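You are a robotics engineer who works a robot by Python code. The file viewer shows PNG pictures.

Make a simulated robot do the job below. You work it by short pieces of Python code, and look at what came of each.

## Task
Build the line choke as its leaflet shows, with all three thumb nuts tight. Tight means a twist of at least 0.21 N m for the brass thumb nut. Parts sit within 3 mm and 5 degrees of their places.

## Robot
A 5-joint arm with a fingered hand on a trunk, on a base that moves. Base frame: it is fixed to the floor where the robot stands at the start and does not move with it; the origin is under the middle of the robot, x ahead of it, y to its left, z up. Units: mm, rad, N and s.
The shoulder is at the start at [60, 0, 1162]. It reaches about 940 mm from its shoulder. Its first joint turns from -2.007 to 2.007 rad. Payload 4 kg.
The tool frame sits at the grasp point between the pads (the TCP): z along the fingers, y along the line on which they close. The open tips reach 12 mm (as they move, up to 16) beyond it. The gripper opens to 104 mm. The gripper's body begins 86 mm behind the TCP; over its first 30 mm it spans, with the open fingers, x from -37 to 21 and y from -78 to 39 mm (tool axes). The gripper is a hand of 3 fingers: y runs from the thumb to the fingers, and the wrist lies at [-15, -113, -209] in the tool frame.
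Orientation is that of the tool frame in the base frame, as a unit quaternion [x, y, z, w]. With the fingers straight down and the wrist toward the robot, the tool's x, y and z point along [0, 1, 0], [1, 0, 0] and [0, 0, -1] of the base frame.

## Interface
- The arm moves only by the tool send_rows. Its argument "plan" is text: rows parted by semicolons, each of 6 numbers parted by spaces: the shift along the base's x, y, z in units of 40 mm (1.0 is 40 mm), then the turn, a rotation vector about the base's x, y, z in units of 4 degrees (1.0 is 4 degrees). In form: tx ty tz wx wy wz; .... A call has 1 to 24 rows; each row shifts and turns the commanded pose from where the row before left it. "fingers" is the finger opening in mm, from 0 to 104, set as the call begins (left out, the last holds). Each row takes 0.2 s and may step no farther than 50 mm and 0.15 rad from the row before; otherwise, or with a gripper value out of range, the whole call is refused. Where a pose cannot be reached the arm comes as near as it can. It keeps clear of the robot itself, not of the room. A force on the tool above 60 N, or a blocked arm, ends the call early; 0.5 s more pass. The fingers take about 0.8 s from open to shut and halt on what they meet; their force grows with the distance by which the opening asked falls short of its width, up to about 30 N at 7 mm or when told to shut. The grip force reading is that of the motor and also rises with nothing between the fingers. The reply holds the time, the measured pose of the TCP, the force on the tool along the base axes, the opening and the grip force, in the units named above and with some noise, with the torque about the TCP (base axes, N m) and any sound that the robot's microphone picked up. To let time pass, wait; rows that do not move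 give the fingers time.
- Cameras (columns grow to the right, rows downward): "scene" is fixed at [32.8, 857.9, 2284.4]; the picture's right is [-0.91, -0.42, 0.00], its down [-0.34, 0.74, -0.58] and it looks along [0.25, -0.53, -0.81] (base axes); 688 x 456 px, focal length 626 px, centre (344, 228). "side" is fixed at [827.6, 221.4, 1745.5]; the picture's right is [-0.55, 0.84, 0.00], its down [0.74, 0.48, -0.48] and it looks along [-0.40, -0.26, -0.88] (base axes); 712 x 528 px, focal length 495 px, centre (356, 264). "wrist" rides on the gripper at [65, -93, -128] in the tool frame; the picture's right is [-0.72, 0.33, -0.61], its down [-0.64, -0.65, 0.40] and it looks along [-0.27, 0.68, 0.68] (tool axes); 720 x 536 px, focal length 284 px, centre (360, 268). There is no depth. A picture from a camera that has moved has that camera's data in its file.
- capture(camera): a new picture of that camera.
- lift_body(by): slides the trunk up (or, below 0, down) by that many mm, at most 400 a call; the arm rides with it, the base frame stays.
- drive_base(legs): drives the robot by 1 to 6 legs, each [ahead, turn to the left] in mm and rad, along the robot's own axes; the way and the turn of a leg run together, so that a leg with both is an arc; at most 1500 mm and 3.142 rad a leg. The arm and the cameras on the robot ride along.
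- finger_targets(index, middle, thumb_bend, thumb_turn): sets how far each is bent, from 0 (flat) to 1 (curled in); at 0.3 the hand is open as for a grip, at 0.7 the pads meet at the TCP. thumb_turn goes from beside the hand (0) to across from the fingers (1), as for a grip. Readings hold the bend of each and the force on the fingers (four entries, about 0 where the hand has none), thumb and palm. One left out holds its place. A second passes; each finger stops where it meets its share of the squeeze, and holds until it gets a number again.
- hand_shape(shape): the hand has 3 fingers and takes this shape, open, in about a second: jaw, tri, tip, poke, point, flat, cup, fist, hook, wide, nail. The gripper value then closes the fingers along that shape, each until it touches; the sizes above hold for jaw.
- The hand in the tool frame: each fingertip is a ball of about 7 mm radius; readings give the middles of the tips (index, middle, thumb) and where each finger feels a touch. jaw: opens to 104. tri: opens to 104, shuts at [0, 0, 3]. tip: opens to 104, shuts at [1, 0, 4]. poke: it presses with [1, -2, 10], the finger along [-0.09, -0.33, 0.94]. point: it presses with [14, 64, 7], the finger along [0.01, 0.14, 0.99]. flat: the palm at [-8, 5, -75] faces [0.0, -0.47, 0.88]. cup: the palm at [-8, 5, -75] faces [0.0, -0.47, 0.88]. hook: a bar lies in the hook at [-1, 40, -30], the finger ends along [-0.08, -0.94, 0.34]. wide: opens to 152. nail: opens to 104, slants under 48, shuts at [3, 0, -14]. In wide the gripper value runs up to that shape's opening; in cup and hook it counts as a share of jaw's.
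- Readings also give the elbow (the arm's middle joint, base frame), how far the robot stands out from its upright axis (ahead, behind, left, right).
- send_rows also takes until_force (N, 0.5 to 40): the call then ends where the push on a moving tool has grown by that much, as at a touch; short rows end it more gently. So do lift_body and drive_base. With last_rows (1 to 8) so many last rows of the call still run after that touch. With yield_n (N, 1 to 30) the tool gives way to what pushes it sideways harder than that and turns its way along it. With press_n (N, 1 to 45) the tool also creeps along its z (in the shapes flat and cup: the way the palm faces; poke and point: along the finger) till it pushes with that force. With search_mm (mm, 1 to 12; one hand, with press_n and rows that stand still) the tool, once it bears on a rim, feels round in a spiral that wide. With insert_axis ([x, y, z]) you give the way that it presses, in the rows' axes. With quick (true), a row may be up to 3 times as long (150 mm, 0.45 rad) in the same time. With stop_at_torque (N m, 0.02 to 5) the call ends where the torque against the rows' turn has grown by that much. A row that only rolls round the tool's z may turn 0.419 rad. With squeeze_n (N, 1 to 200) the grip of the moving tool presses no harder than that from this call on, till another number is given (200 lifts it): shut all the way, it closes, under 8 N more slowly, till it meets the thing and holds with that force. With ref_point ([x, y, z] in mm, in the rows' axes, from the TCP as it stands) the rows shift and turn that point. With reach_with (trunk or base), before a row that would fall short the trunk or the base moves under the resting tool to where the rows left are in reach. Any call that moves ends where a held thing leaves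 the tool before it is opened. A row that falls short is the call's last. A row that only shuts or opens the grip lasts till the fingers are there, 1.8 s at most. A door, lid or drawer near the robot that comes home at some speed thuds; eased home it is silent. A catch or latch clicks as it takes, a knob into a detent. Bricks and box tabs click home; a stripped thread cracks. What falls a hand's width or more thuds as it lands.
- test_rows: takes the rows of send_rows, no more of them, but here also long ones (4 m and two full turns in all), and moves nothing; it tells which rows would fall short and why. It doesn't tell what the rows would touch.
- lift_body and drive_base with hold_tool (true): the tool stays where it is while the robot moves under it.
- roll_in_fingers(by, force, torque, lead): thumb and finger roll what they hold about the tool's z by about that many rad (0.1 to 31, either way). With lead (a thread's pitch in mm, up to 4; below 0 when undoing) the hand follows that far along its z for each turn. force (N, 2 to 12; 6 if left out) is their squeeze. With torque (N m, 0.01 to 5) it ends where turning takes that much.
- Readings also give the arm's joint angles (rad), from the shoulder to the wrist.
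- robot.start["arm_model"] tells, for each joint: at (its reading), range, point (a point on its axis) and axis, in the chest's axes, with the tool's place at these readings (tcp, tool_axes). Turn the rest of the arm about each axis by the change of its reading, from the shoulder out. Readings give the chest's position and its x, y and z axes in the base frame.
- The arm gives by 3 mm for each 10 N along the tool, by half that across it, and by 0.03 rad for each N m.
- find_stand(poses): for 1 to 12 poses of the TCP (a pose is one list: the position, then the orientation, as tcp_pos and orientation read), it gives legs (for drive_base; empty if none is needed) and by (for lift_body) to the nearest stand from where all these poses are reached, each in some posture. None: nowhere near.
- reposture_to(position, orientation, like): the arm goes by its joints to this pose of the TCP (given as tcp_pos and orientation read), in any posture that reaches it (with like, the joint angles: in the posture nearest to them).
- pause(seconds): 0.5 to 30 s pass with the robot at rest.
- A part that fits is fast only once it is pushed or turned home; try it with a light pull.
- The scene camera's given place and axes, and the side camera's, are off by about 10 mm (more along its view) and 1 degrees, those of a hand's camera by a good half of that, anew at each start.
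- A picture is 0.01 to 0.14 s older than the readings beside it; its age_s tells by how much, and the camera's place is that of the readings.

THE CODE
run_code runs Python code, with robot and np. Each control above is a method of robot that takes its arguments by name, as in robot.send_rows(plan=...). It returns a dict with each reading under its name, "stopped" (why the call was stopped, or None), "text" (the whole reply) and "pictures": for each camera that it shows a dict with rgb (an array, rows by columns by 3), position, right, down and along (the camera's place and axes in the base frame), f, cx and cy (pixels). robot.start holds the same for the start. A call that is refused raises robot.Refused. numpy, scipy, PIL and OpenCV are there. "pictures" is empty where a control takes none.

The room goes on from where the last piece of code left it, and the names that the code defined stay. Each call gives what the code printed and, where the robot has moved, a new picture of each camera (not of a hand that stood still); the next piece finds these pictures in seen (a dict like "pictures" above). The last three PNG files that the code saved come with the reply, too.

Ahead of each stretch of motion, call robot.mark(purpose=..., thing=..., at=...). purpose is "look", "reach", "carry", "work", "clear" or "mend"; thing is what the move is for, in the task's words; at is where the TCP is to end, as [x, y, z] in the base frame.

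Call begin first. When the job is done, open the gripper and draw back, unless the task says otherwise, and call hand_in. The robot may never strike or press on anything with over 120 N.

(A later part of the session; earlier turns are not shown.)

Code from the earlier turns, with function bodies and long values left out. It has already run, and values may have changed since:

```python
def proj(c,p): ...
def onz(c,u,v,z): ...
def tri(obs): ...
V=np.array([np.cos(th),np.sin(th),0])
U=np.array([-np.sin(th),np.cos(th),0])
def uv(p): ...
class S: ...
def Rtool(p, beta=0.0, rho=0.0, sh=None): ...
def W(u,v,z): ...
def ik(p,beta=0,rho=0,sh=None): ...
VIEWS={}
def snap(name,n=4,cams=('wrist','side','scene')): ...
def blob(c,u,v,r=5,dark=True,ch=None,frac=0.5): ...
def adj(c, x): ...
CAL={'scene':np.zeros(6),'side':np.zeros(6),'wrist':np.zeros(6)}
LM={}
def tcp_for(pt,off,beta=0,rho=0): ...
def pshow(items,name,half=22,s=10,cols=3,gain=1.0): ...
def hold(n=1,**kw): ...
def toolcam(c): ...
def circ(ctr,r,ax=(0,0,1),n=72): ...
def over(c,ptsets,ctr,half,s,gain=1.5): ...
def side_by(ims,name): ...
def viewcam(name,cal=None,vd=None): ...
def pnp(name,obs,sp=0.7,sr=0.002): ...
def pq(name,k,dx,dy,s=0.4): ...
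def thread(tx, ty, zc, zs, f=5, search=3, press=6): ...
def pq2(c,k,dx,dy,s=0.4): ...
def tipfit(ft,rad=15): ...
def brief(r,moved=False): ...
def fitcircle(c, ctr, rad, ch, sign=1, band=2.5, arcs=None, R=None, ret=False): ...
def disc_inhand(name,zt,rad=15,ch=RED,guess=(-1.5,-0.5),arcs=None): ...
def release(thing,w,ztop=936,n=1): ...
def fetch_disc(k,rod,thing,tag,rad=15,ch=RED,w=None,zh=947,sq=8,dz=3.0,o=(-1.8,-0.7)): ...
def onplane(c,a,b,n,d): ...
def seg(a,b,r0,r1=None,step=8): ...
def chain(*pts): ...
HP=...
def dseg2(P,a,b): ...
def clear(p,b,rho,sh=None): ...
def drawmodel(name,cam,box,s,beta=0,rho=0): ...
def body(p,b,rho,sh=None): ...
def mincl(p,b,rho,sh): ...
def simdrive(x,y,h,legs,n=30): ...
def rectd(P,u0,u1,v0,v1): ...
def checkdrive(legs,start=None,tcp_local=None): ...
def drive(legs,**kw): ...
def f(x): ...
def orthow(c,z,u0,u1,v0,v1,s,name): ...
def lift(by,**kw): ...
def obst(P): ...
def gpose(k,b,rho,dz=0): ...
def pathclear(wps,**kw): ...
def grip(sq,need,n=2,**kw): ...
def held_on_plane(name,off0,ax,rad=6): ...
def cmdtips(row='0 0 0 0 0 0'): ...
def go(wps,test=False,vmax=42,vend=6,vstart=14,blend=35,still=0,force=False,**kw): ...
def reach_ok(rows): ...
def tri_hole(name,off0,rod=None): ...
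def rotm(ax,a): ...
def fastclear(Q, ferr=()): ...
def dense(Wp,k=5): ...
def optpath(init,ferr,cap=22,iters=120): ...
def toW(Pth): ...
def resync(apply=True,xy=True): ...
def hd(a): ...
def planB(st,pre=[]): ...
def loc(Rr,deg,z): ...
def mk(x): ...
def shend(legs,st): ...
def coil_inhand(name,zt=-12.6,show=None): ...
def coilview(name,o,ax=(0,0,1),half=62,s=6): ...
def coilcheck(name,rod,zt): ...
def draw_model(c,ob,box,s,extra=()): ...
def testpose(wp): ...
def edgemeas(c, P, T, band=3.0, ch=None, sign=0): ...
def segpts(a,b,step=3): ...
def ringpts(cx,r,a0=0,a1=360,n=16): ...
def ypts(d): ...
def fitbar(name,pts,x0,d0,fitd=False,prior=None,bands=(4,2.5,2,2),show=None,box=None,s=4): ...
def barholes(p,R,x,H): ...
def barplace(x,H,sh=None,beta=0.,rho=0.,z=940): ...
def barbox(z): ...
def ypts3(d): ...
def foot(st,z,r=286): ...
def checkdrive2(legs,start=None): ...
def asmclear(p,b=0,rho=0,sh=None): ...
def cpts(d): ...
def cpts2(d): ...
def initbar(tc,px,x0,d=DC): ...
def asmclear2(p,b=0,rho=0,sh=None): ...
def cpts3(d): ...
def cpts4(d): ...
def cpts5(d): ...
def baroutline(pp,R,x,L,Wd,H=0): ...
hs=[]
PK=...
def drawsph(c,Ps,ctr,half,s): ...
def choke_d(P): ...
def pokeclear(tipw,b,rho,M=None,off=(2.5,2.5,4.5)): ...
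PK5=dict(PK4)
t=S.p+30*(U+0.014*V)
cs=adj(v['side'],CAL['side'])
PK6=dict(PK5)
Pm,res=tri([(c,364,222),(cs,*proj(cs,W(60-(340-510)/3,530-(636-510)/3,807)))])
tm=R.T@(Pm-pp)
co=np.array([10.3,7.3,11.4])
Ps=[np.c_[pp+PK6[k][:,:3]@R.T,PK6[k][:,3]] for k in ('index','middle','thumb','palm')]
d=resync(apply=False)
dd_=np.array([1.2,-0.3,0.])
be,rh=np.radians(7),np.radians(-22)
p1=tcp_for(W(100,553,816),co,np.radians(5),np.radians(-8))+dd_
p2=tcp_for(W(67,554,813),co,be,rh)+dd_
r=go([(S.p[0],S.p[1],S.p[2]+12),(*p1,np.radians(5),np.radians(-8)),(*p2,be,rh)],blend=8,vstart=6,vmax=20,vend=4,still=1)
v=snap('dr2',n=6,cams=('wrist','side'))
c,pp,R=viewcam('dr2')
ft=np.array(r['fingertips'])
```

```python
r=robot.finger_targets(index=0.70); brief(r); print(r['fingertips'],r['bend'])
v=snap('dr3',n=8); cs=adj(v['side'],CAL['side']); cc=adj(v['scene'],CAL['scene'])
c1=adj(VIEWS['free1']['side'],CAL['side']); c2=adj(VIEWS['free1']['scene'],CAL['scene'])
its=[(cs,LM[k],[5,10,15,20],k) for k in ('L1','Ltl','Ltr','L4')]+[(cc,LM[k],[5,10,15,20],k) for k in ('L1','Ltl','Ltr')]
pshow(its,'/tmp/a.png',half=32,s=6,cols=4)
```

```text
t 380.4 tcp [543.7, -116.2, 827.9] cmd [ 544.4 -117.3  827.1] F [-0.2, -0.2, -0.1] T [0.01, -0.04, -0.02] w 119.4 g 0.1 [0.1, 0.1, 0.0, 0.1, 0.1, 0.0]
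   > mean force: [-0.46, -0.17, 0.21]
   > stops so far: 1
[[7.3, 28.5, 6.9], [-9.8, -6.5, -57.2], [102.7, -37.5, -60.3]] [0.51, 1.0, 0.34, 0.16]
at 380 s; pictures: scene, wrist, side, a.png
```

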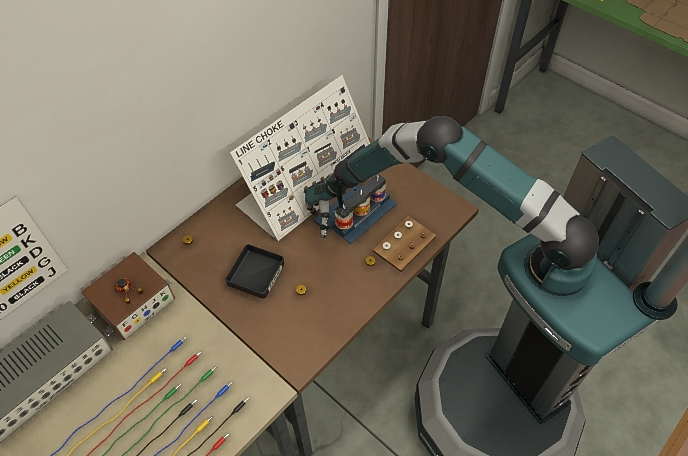

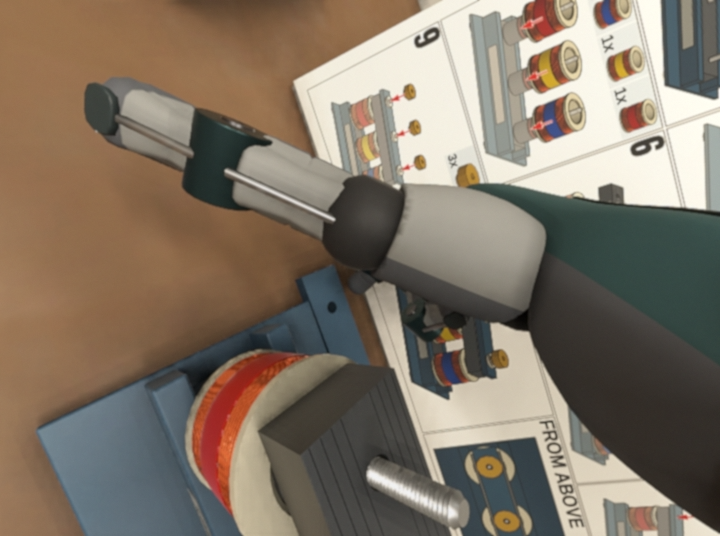

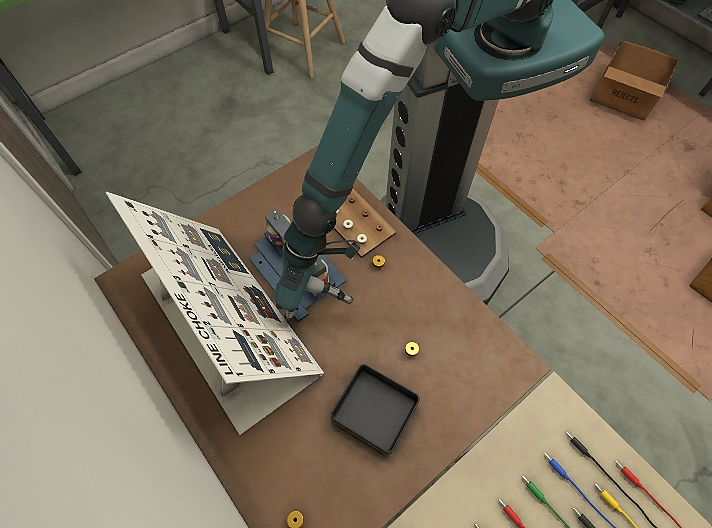

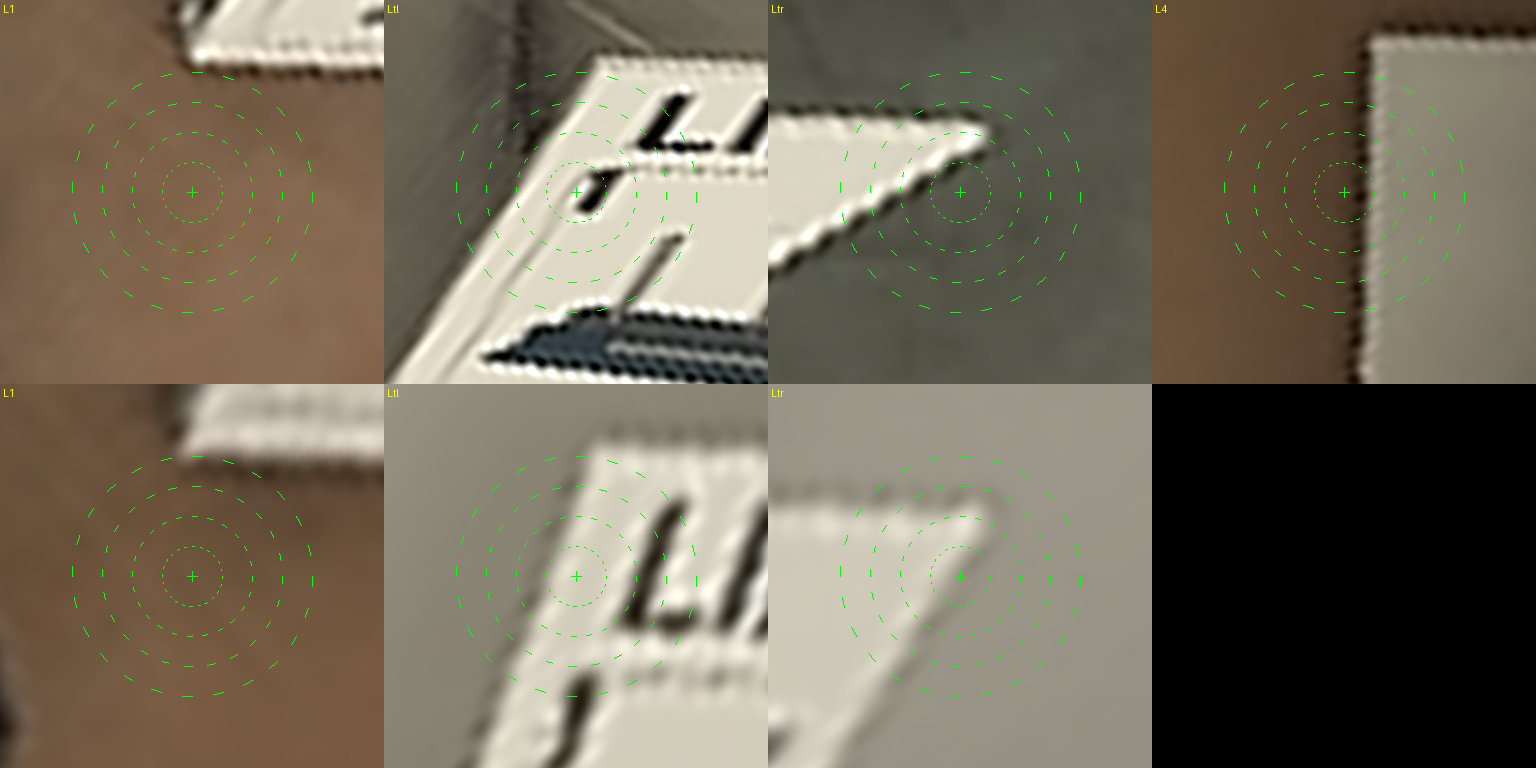

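```python
_obst0=globals().get('_obst0',obst)
def obst(P):
    P=np.array(P,float); u=P[:,:3]@U; Q=P.copy(); Q[:,:3]+=3.0*U-(10.3+10.7*(u+207)/420)[:,None]*V
    d=_obst0(Q); d0=_obst0(P); d['wall']=d0['wall']; d['frame']=d0['frame']; return d
PK['middle']=np.vstack([seg((-14,24,-84),(-13,32,-38),12,9.5,step=4),seg((-13,32,-38),(-10,10,-25),9.5,8.5,step=4),seg((-10,10,-25),(-8.8,-2.3,-40),8.5,7,step=4)])
cop=np.array([6.8,3.0,12.0])
for rh in (0,-10,-20):
    for b in (10,14,18,22):
        Rr=Rtool(tcp_for(W(66,553.7,806.5),cop,np.radians(b),np.radians(rh)),np.radians(b),np.radians(rh))
        print(rh,b,'tilt',round(np.degrees(-Rr[2,0]),1),pokeclear(W(66,554,806.5),np.radians(b),np.radians(rh),PK,cop))
print('push from the right end')
for b in (14,18,22,26):
    print(b,[pokeclear(W(u_,554,810),np.radians(b),0,PK)[:2] for u_ in (-106,-20,50)])
```

```text
0 10 tilt -0.0 [(-0.8, 'thumb-coil'), (6.5, 'middle-leaf'), (8.4, 'thumb-yoke'), (18.1, 'index-leaf')]
0 14 tilt -0.0 [(2.6, 'middle-leaf'), (3.4, 'thumb-coil'), (12.6, 'thumb-yoke'), (14.4, 'index-leaf')]
0 18 tilt -0.0 [(-1.3, 'middle-leaf'), (7.6, 'thumb-coil'), (10.7, 'index-leaf'), (15.5, 'palm-leaf')]
0 22 tilt -0.0 [(-5.0, 'middle-leaf'), (7.1, 'index-leaf'), (8.4, 'palm-leaf'), (12.0, 'thumb-coil')]
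-10 10 tilt 4.5 [(-0.8, 'thumb-coil'), (6.2, 'middle-leaf'), (8.4, 'thumb-yoke'), (19.5, 'index-leaf')]
-10 14 tilt 3.9 [(2.2, 'middle-leaf'), (3.3, 'thumb-coil'), (12.6, 'thumb-yoke'), (15.8, 'index-leaf')]
-10 18 tilt 3.2 [(-1.8, 'middle-leaf'), (7.6, 'thumb-coil'), (12.2, 'index-leaf'), (14.5, 'palm-leaf')]
-10 22 tilt 2.6 [(-5.7, 'middle-leaf'), (7.3, 'palm-leaf'), (8.5, 'index-leaf'), (12.0, 'thumb-coil')]
-20 10 tilt 8.9 [(-0.9, 'thumb-coil'), (7.1, 'middle-leaf'), (8.3, 'thumb-yoke'), (21.0, 'index-leaf')]
-20 14 tilt 7.7 [(3.0, 'middle-leaf'), (3.3, 'thumb-coil'), (12.5, 'thumb-yoke'), (18.1, 'index-leaf')]
-20 18 tilt 6.4 [(-1.1, 'middle-leaf'), (7.6, 'thumb-coil'), (14.6, 'index-leaf'), (15.4, 'palm-leaf')]
-20 22 tilt 5.1 [(-5.0, 'middle-leaf'), (8.1, 'palm-leaf'), (11.1, 'index-leaf'), (12.0, 'thumb-coil')]
push from the right end
14 [[(1.9, 'middle-leaf'), (5.2, 'thumb-coil')], [(1.8, 'middle-leaf'), (2.1, 'thumb-coil')], [(-0.2, 'thumb-coil'), (2.1, 'middle-leaf')]]
18 [[(-1.5, 'middle-leaf'), (6.3, 'index-leaf')], [(-1.6, 'middle-leaf'), (5.9, 'thumb-coil')], [(-1.3, 'middle-leaf'), (3.6, 'thumb-coil')]]
22 [[(-4.7, 'middle-leaf'), (3.1, 'index-leaf')], [(-4.9, 'middle-leaf'), (5.2, 'index-leaf')], [(-4.5, 'middle-leaf'), (7.3, 'index-leaf')]]
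26 [[(-7.9, 'middle-leaf'), (-1.3, 'index-leaf')], [(-8.1, 'middle-leaf'), (0.9, 'index-leaf')], [(-7.7, 'middle-leaf'), (2.5, 'palm-leaf')]]
at 380 s; pictures: none, as the robot has not moved
```

```python
be=np.radians(38)
wp=[(*W(60,553,860),np.radians(7),np.radians(-18)),(*W(64,545,935),np.radians(16),np.radians(-8)),(*W(66,468,965),be,0)]
print(ik(W(66,468,965),be,0),ik(W(60,460,868),be,0)['D']); pathclear(wp,blend=25)
r=go(wp,blend=25,vstart=8,vmax=30,vend=6)
r=robot.hand_shape(shape='flat'); brief(r); print(r['fingertips'],r['bend'])
v=snap('fl',n=6); c,pp,R=viewcam('fl'); cs=adj(v['side'],CAL['side']); cc=adj(v['scene'],CAL['scene'])
ft=np.array(r['fingertips']); tips=pp+ft@R.T; print([uv(x).round(1) for x in tips])
side_by([over(cs,[tips],pp+R@[0,20,-70],62,6.4),over(cc,[tips],pp+R@[0,20,-70],50,8)],'/tmp/a.png')
```

```text
{'w': array([ 501.56, -104.24, 1199.73]), 'e': array([ 196.94,  -51.61, 1377.51]), 'D': np.float64(601.117937166153), 'q': array([0.92, 1.28, 0.96]), 'slope': np.float64(29.902791905105982)} 600.2577764788012
min ((3.3, 'fing-leaf'), [58.0, 554.0, 832.0], 580) D 574 601
t 382.8 tcp [463.0, -81.4, 965.0] cmd [465.3 -82.7 965. ] F [0.1, 0.7, 0.1] T [0.03, 0.02, 0.01] w 119.4 g 0.1 [0.0, 0.0, 0.1, 0.1, 0.0, 0.0]
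   > stops so far: 1
t 383.7 tcp [463.3, -81.5, 964.6] cmd [465.3 -82.7 965. ] F [0.2, -0.8, -0.2] T [0.0, -0.01, -0.01] w 96.1 g 0.1 [0.0, 0.0, 0.1, 0.1, 0.1, 0.0]
   > stops so far: 1
[[10.7, 95.3, -21.6], [-10.7, 96.6, -11.3], [45.3, 53.6, -47.3]] [0.01, 0.07, 0.32, 0.07]
[array([ 89.7, 552.6, 923.5]), array([ 67.8, 550.6, 914.6]), array([121.3, 530.6, 969.5])]
at 384 s; pictures: scene, wrist, side, a.png
```

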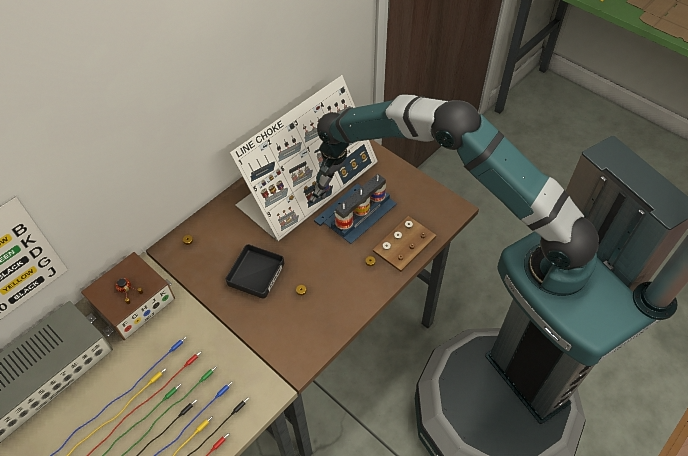

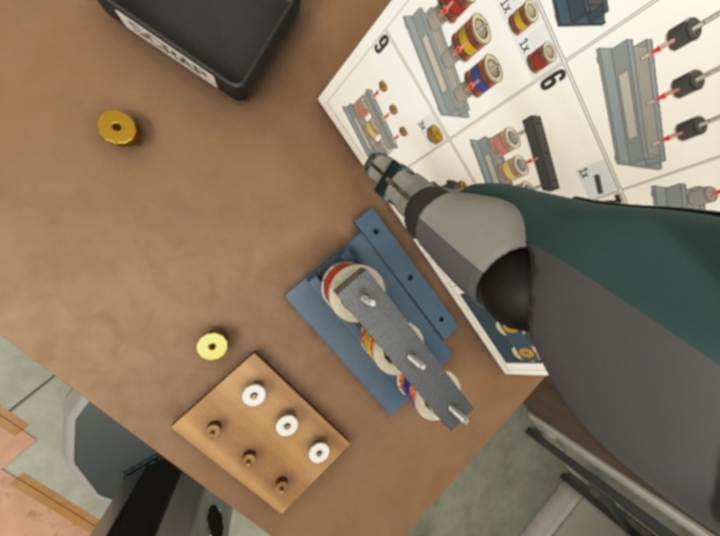

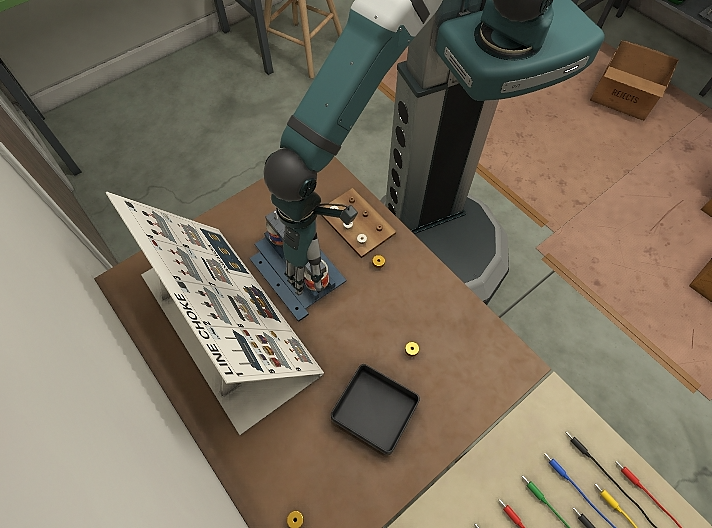

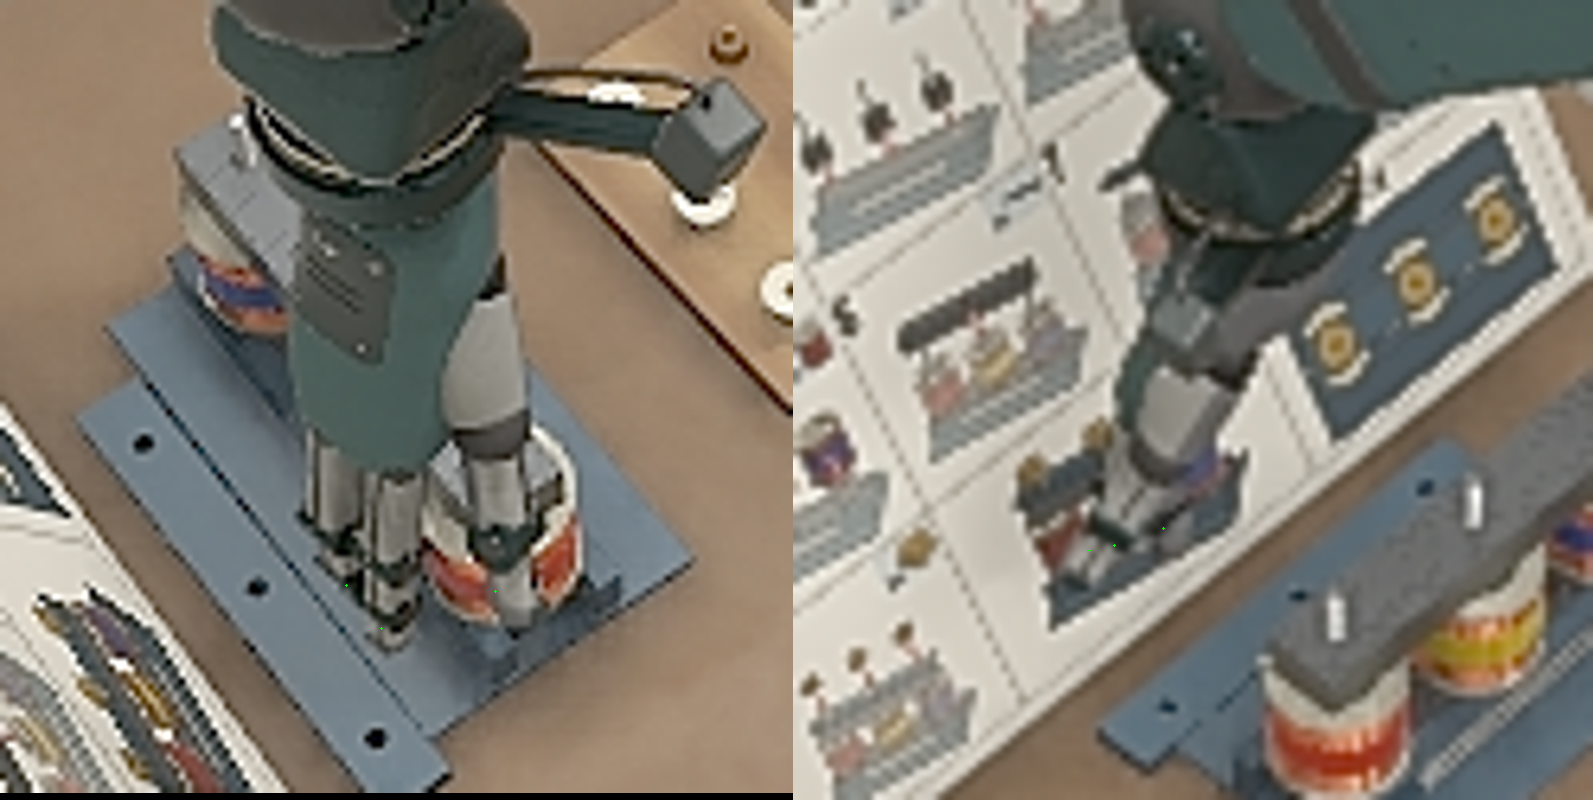

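```python
mt=np.array([-10.7,98,-12.5]); be=np.radians(28)
FL={'mid':seg(tuple(mt),(-12,24,-82),7,11,step=4),'index':seg(tuple(ft[0]),(8,24,-82),7,11,step=4),'thumb':seg(tuple(ft[2]),(14,-25,-100),9,20,step=4),'palm':HP['palm'],'roll':HP['roll'],'cam':HP['cam'],'wrist':HP['wrist']}
for z in (880,850,830,813): print(z,pokeclear(W(68,554,z),be,0,FL,mt))
dd_=S.p-pp; print(dd_)
p1=tcp_for(W(68,556,880),mt,np.radians(32),0)+dd_; p2=tcp_for(W(68.2,554,827),mt,be,0)+dd_
r=go([(*p1,np.radians(32),0),(*p2,be,0)],blend=15,vstart=8,vmax=22,vend=4,still=1)
v=snap('fl2',n=6); c,pp,R=viewcam('fl2'); cs=adj(v['side'],CAL['side']); cc=adj(v['scene'],CAL['scene'])
ft=np.array(r['fingertips']); tips=pp+ft@R.T; print(ft,r['bend'],[uv(x).round(1) for x in tips])
side_by([over(cs,[tips,hs],tips[1]+[0,0,20],36,11),over(cc,[tips,hs],tips[1]+[0,0,20],30,13)],'/tmp/a.png')
```

```text
880 [(35.9, 'mid-coil'), (36.0, 'mid-yoke'), (40.3, 'index-yoke'), (43.4, 'mid-rod')]
850 [(25.2, 'mid-coil'), (25.3, 'mid-yoke'), (28.3, 'index-yoke'), (32.7, 'mid-rod')]
830 [(18.0, 'mid-coil'), (18.3, 'mid-yoke'), (20.3, 'index-yoke'), (24.2, 'palm-rod')]
813 [(11.9, 'mid-coil'), (12.2, 'mid-yoke'), (12.2, 'palm-yoke'), (13.6, 'index-yoke')]
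[ 1.11 -0.2  -0.24]
t 385.6 tcp [457.5, -80.4, 861.2] cmd [459.6 -81.2 861.7] F [0.8, 0.0, 0.1] T [0.03, -0.04, 0.0] w 96.1 g 0.0 [0.0, 0.1, 0.0, 0.0, 0.0, 0.0]
   > stops so far: 1
[[ 11.2  96.4 -24.7]
 [-10.  105.5 -19.5]
 [ 41.2  56.9 -47.3]] [0.0, 0.0, 0.32, 0.0] [array([ 91. , 554.4, 837.6]), array([ 70.8, 563.1, 828.8]), array([117. , 526.1, 876.2])]
at 386 s; pictures: scene, wrist, side, a.png
```

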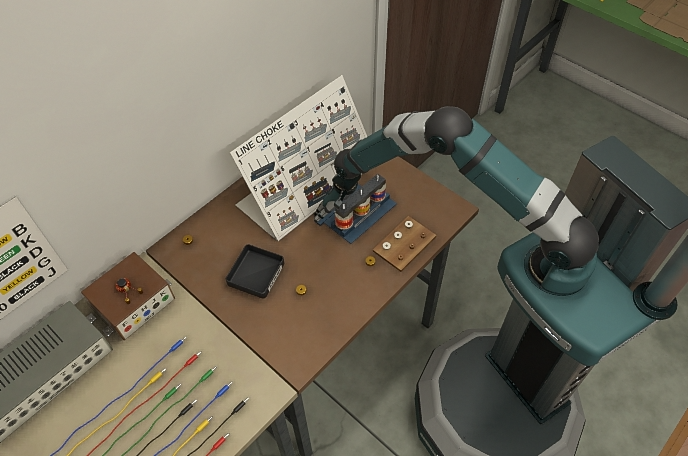

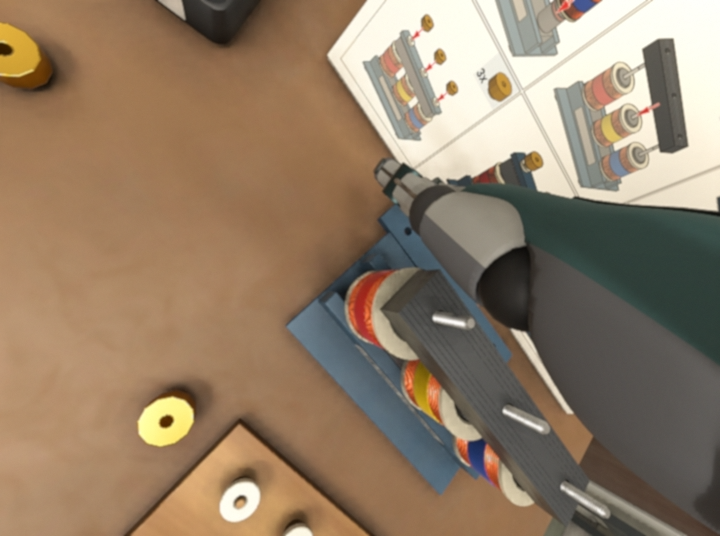

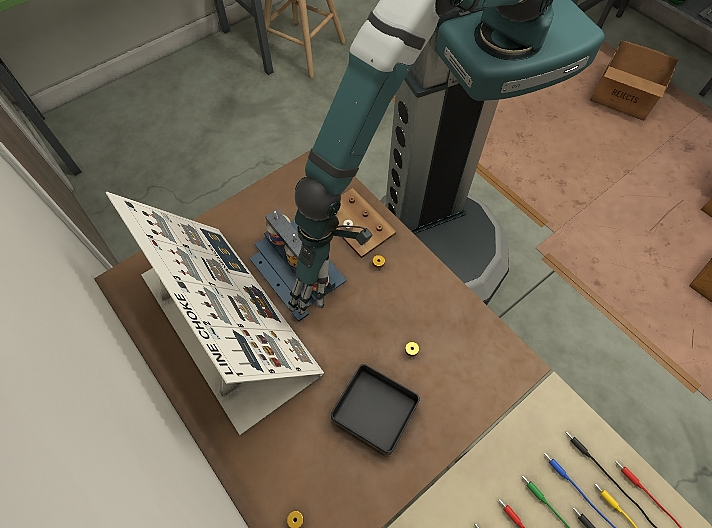

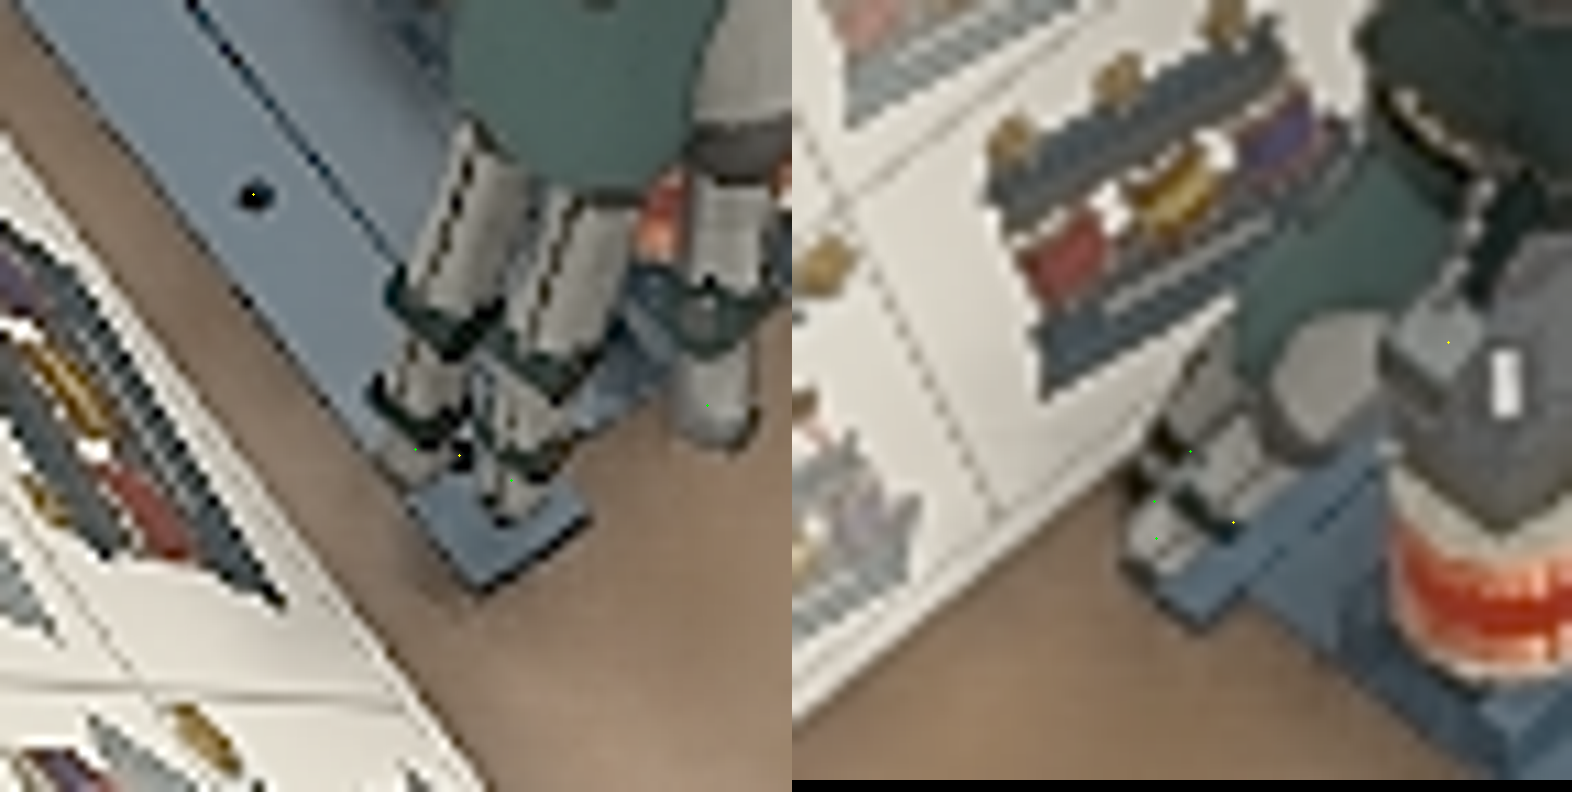

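```python
mt=ft[1].copy(); be=np.radians(32)
FL['mid']=seg(tuple(mt),(-12,24,-82),7,11,step=4); FL['index']=seg(tuple(ft[0]),(8,24,-82),7,11,step=4); FL['thumb']=seg(tuple(ft[2]),(14,-25,-100),9,20,step=4)
print(pokeclear(W(68,554,812),be,0,FL,mt)); assert pokeclear(W(68,554,812),be,0,FL,mt)[0][0]>6
dd_=S.p-pp; print(dd_)
p2=tcp_for(W(68.0,553.8,820),mt,be,0)+dd_
r=go([(*p2,be,0)],vstart=6,vmax=10,vend=3)
r=go([(p2[0],p2[1],p2[2]-11)],vmax=1.5,vstart=1.5,vend=1.5,until_force=2.5); print(r['fingertips'])
v=snap('fl3',n=6); c,pp,R=viewcam('fl3'); cs=adj(v['side'],CAL['side']); ft=np.array(r['fingertips']); tips=pp+ft@R.T; print([uv(x).round(1) for x in tips])
d=resync(apply=False)
```

```text
[(9.1, 'mid-yoke'), (9.4, 'mid-coil'), (9.6, 'palm-yoke'), (10.2, 'index-yoke')]
[ 1.54 -0.34  0.32]
t 386.4 tcp [450.7, -79.9, 860.2] cmd [452.4 -80.8 859.7] F [0.7, 0.9, 0.5] T [-0.01, 0.02, -0.03] w 96.1 g 0.0 [0.1, 0.0, 0.0, 0.0, 0.0, 0.0]
   > stops so far: 1
t 388.4 tcp [450.8, -81.2, 853.3] cmd [452.4 -80.8 853.3] F [-0.5, 0.5, 1.7] T [-0.04, -0.15, 0.01] w 96.1 g 0.1 [0.0, 1.7, 0.1, 0.0, 0.0, 0.0]
   > touch: [-, [-10.6, 111.1, -15.6], -]
   > stops so far: 1
   > stopped in row 7: the force on the tool changed by as much as was asked; the commanded pose now lies on the row's line, as far along as the tool got
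[[11.2, 96.4, -24.7], [-10.0, 105.5, -19.5], [41.2, 56.9, -47.3]]
[array([ 88.2, 545.9, 822.9]), array([ 68. , 554. , 813.6]), array([114.6, 520. , 862.9])]
cmd offset [-1.98  0.26 -0.56]
at 388 s; pictures: scene, wrist, side
```

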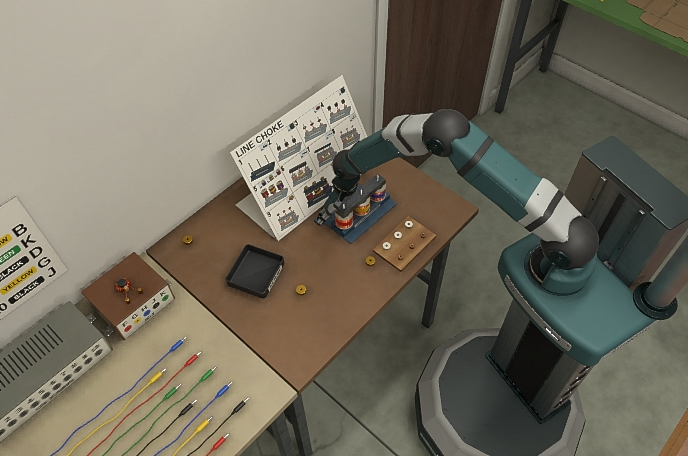

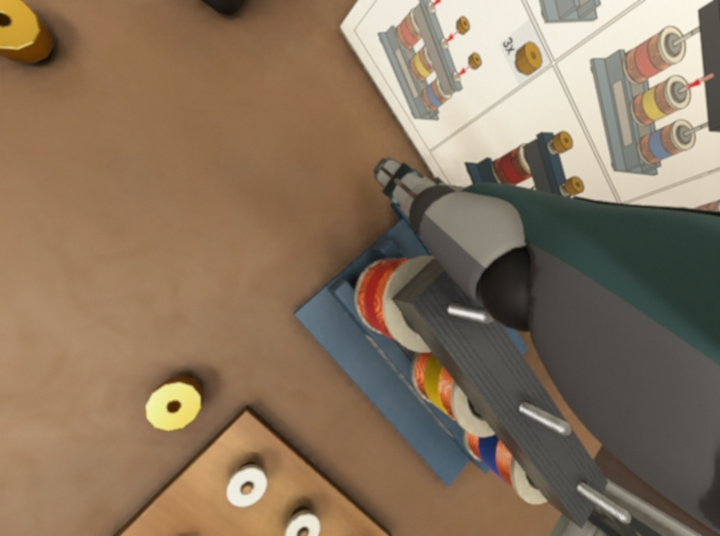

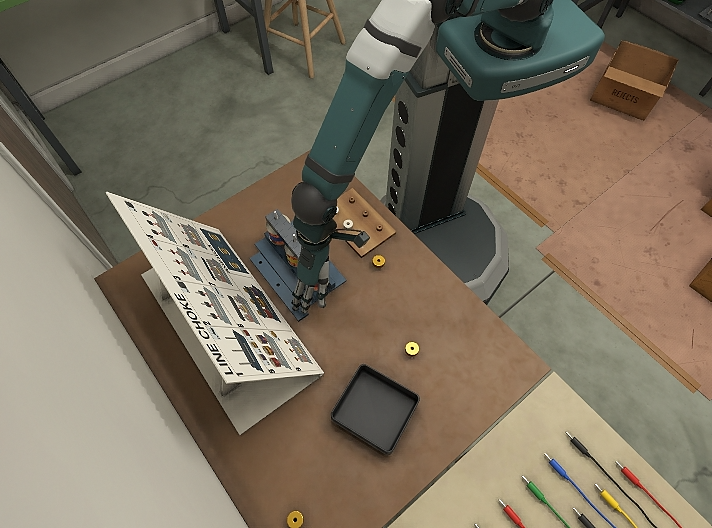

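```python
def tipgo(pts,**kw):
    wp=[(*(tcp_for(W(*q),mt,be,0)+ddf),be,0) for q in pts]; return go(wp,**kw)
cur=S.p+Rtool(S.p,be,0)@mt; ddf=np.r_[(cur-tips[1])[:2],0]; zt=cur[2]-1.3; print(uv(cur),ddf)
r=tipgo([(69,554,zt),(108,555.5,zt)],blend=1,vstart=2,vmax=9,vend=4,still=1); print(r['fingertips'])
v=snap('fl4',n=4,cams=('wrist','side')); cs=adj(v['side'],CAL['side'])
pshow([(cs,W(60,530,807),[],'now')],'/tmp/a.png',half=170,s=3,gain=1.3)
```

```text
[ 68.2  555.37 813.93] [ 1.38 -0.22  0.  ]
t 389.9 tcp [461.7, -50.2, 852.5] cmd [464.9 -49.  852.5] F [-0.6, 0.5, 0.2] T [-0.01, 0.01, 0.01] w 96.1 g 0.1 [0.0, 0.0, 0.0, 0.1, 0.1, 0.1]
   > stops so far: 1
[[11.2, 96.4, -24.7], [-10.8, 105.2, -18.9], [41.2, 56.9, -47.3]]
at 390 s; pictures: scene, wrist, side, a.png
```

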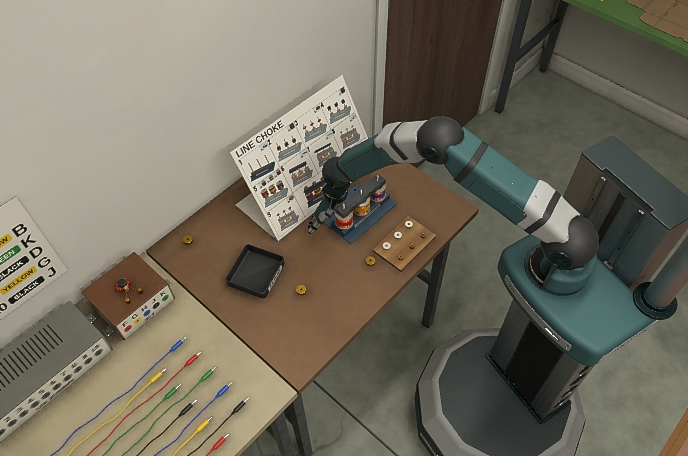

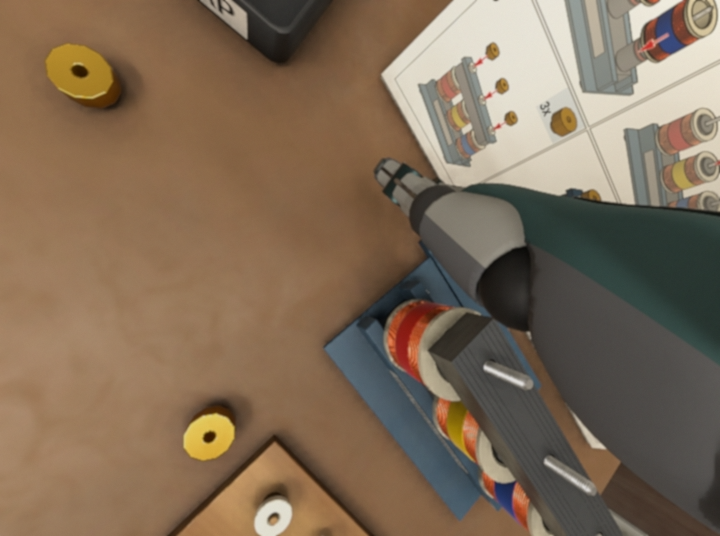

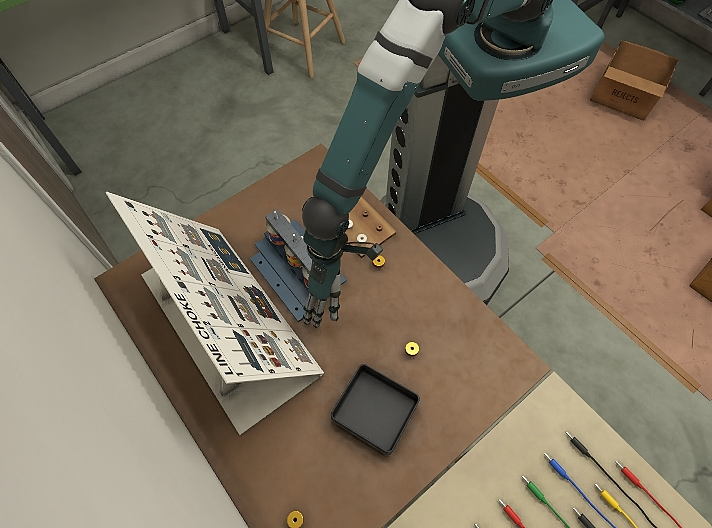

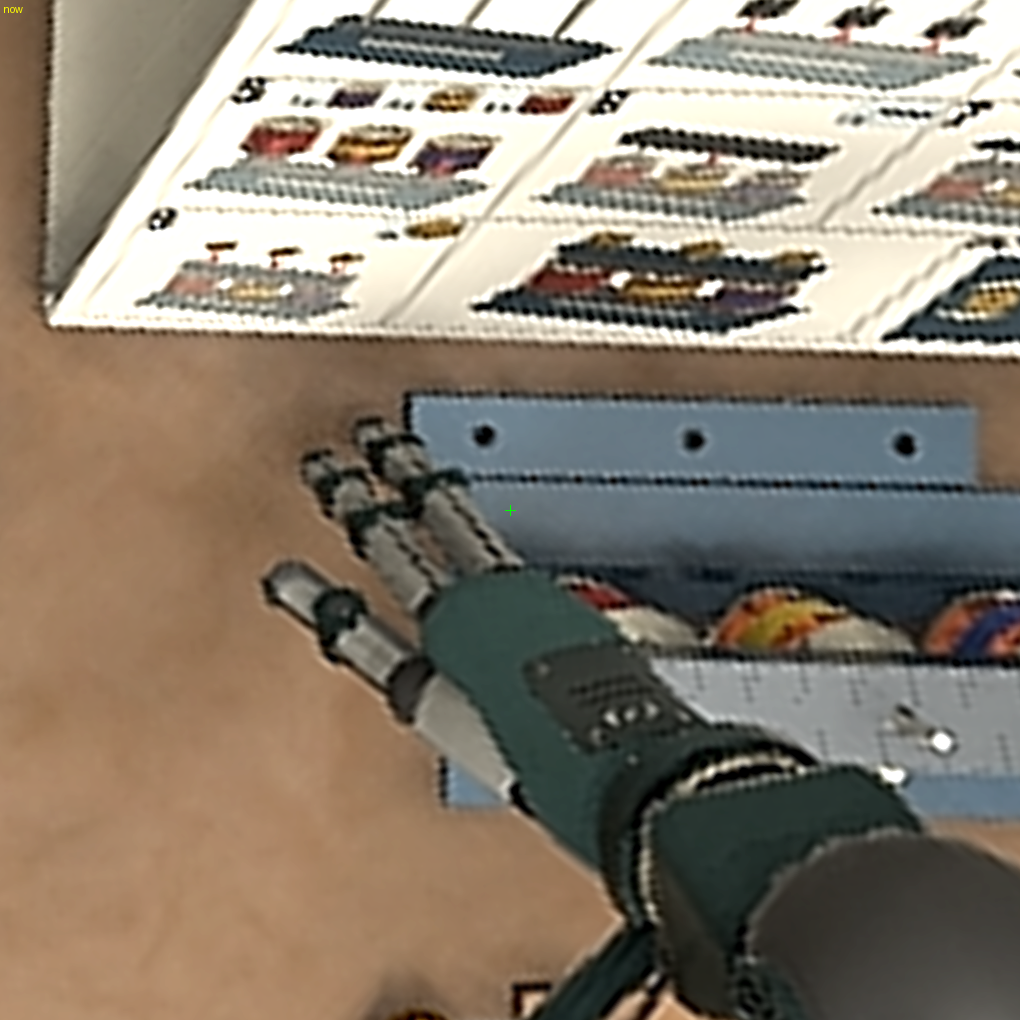

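```python
c,pp,R=viewcam('fl4'); mt=np.array([-10.4,105.4,-19.2])
FL['mid']=seg(tuple(mt),(-12,24,-82),7,11,step=4)
FL['thumb']=np.vstack([seg(tuple(ft[2]),(38,12,-78),9,14,step=4),seg((38,12,-78),(14,-28,-102),15,20,step=4)])
Ps=[np.c_[pp+FL[k][:,:3]@R.T,FL[k][:,3]] for k in ('index','mid','thumb','palm')]
drawsph(cs,Ps,pp+R@[10,40,-60],50,8).save('/tmp/a.png')
for b in (38,44,50):
    w=[pokeclear(W(u_,553,808),np.radians(b),0,FL,mt)[0] for u_ in range(-112,60,8)]; print(b,min(w),ik(tcp_for(W(-110,553,808),mt,np.radians(b),0),np.radians(b),0))
```

```text
38 (1.4, 'thumb-yoke') {'w': array([ 439.41, -256.52, 1092.49]), 'e': array([ 195.77, -139.51, 1325.12]), 'D': np.float64(598.012666754657), 'q': array([1.09, 1.3 , 0.77]), 'slope': np.float64(40.71840879931247)}
44 (9.5, 'thumb-coil') {'w': array([ 466.48, -269.53, 1096.74]), 'e': array([ 203.25, -143.11, 1301.4 ]), 'D': np.float64(626.8644448830926), 'q': array([1.16, 1.13, 0.98]), 'slope': np.float64(35.02505483026595)}
50 (16.9, 'thumb-coil') {'w': array([ 493.81, -282.67, 1097.82]), 'e': array([ 211.02, -146.85, 1267.37]), 'D': np.float64(656.6140880372094), 'q': array([1.26, 0.91, 1.2 ]), 'slope': np.float64(28.389939888563795)}
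at 390 s; pictures: a.png
```

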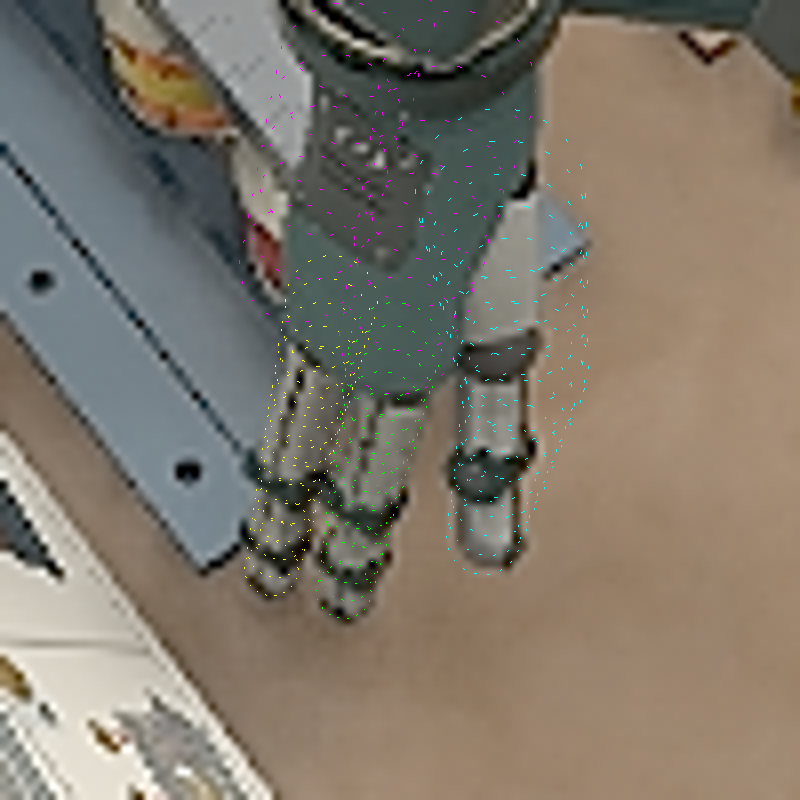

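```python
ddf=np.r_[(S.p-pp)[:2]*0.5,0]; print(S.p-pp)
be=np.radians(48)
def tw(q,b=None): b=be if b is None else b; return (*(tcp_for(W(*q),mt,b,0)+ddf),b,0)
wp=[tw((104,556,834),np.radians(42)),tw((70,556,836)),tw((-100,553,832)),tw((-110,552,824)),tw((-110,552,812))]
r=go(wp,blend=14,vstart=8,vmax=30,vend=3,still=1)
v=snap('ps1',n=4,cams=('wrist','side')); c,pp,R=viewcam('ps1'); cs=adj(v['side'],CAL['side']); ft=np.array(r['fingertips']); tips=pp+ft@R.T; print(ft,[uv(x).round(1) for x in tips])
over(cs,[tips,hs],tips[1]+[0,0,20],36,11).save('/tmp/a.png')
```

```text
[ 2.24  1.2  -0.12]
t 392.6 tcp [418.1, -229.6, 877.5] cmd [ 419.7 -229.3  877.5] F [-0.6, 1.2, -0.2] T [-0.01, 0.02, 0.01] w 96.1 g 0.0 [0.0, 0.0, 0.0, 0.0, 0.0, 0.0]
   > stops so far: 1
[[ 11.2  96.4 -24.7]
 [-10.5 106.1 -20.3]
 [ 41.2  56.9 -47.3]] [array([-88. , 553.3, 822.1]), array([-109.9,  553.7,  812. ]), array([-57.1, 547.8, 866.7])]
at 393 s; pictures: scene, wrist, side, a.png
```

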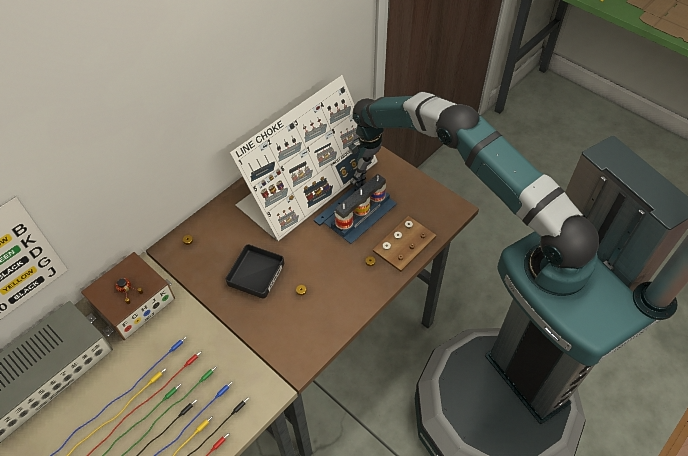

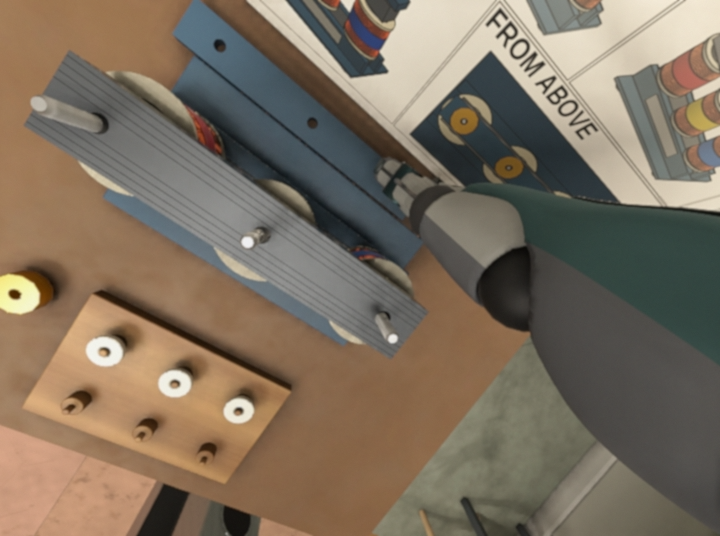

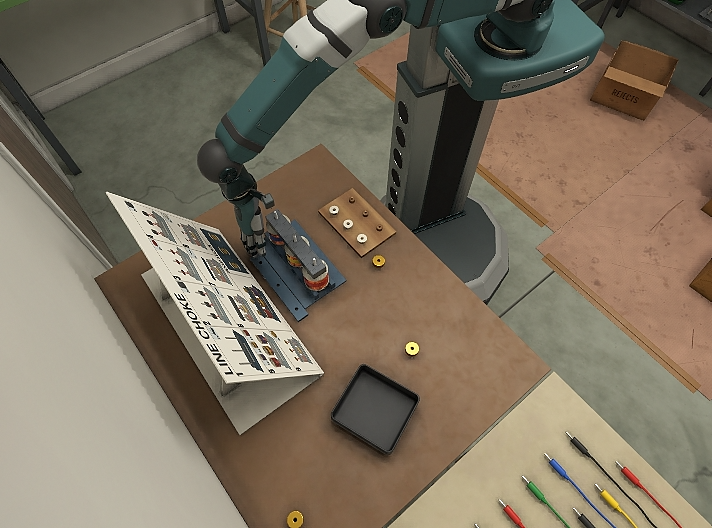

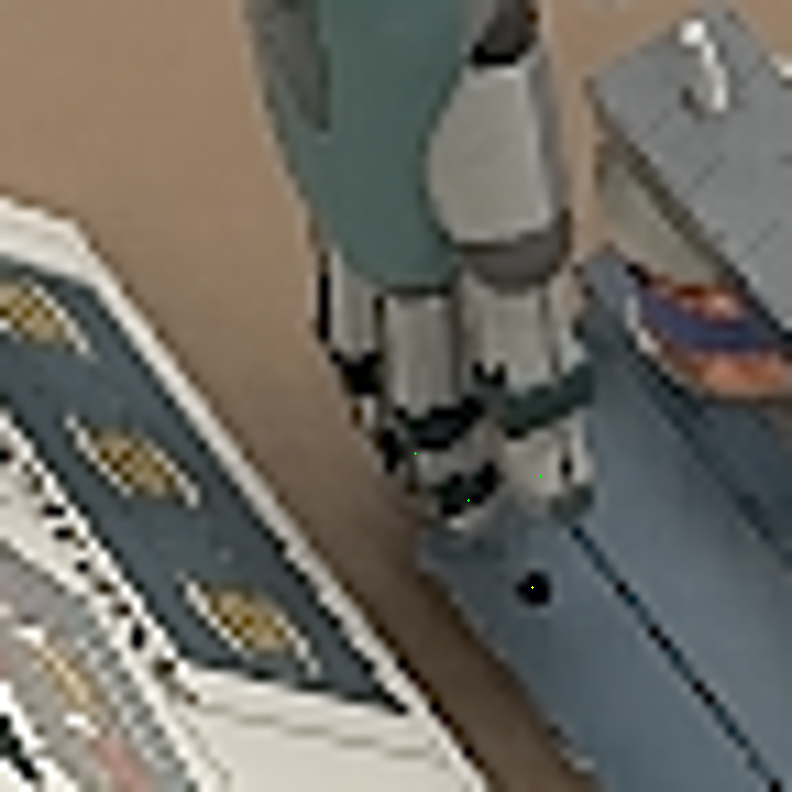

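```python
r=go([tw((-109,552,808.3)),tw((-30,553,808.3))],blend=2,vstart=3,vmax=14,vend=5,still=1); print(r['fingertips'])
v=snap('ps2',n=4,cams=('wrist','side')); cs=adj(v['side'],CAL['side'])
pshow([(cs,W(100,530,807),[],'now')],'/tmp/a.png',half=190,s=2.5 if False else 3,gain=1.3)
```

```text
t 394.4 tcp [439.5, -162.2, 872.1] cmd [ 440.4 -162.9  873.2] F [0.4, 0.4, 0.8] T [-0.06, 0.01, -0.04] w 96.1 g 0.1 [0.0, 0.3, 0.0, 0.1, 0.1, 0.0]
   > touch: [-, [-5.2, 105.1, -18.8], -]
   > stops so far: 1
[[11.2, 96.4, -24.7], [-9.7, 104.9, -19.2], [42.2, 55.8, -46.9]]
at 394 s; pictures: scene, wrist, side, a.png
```

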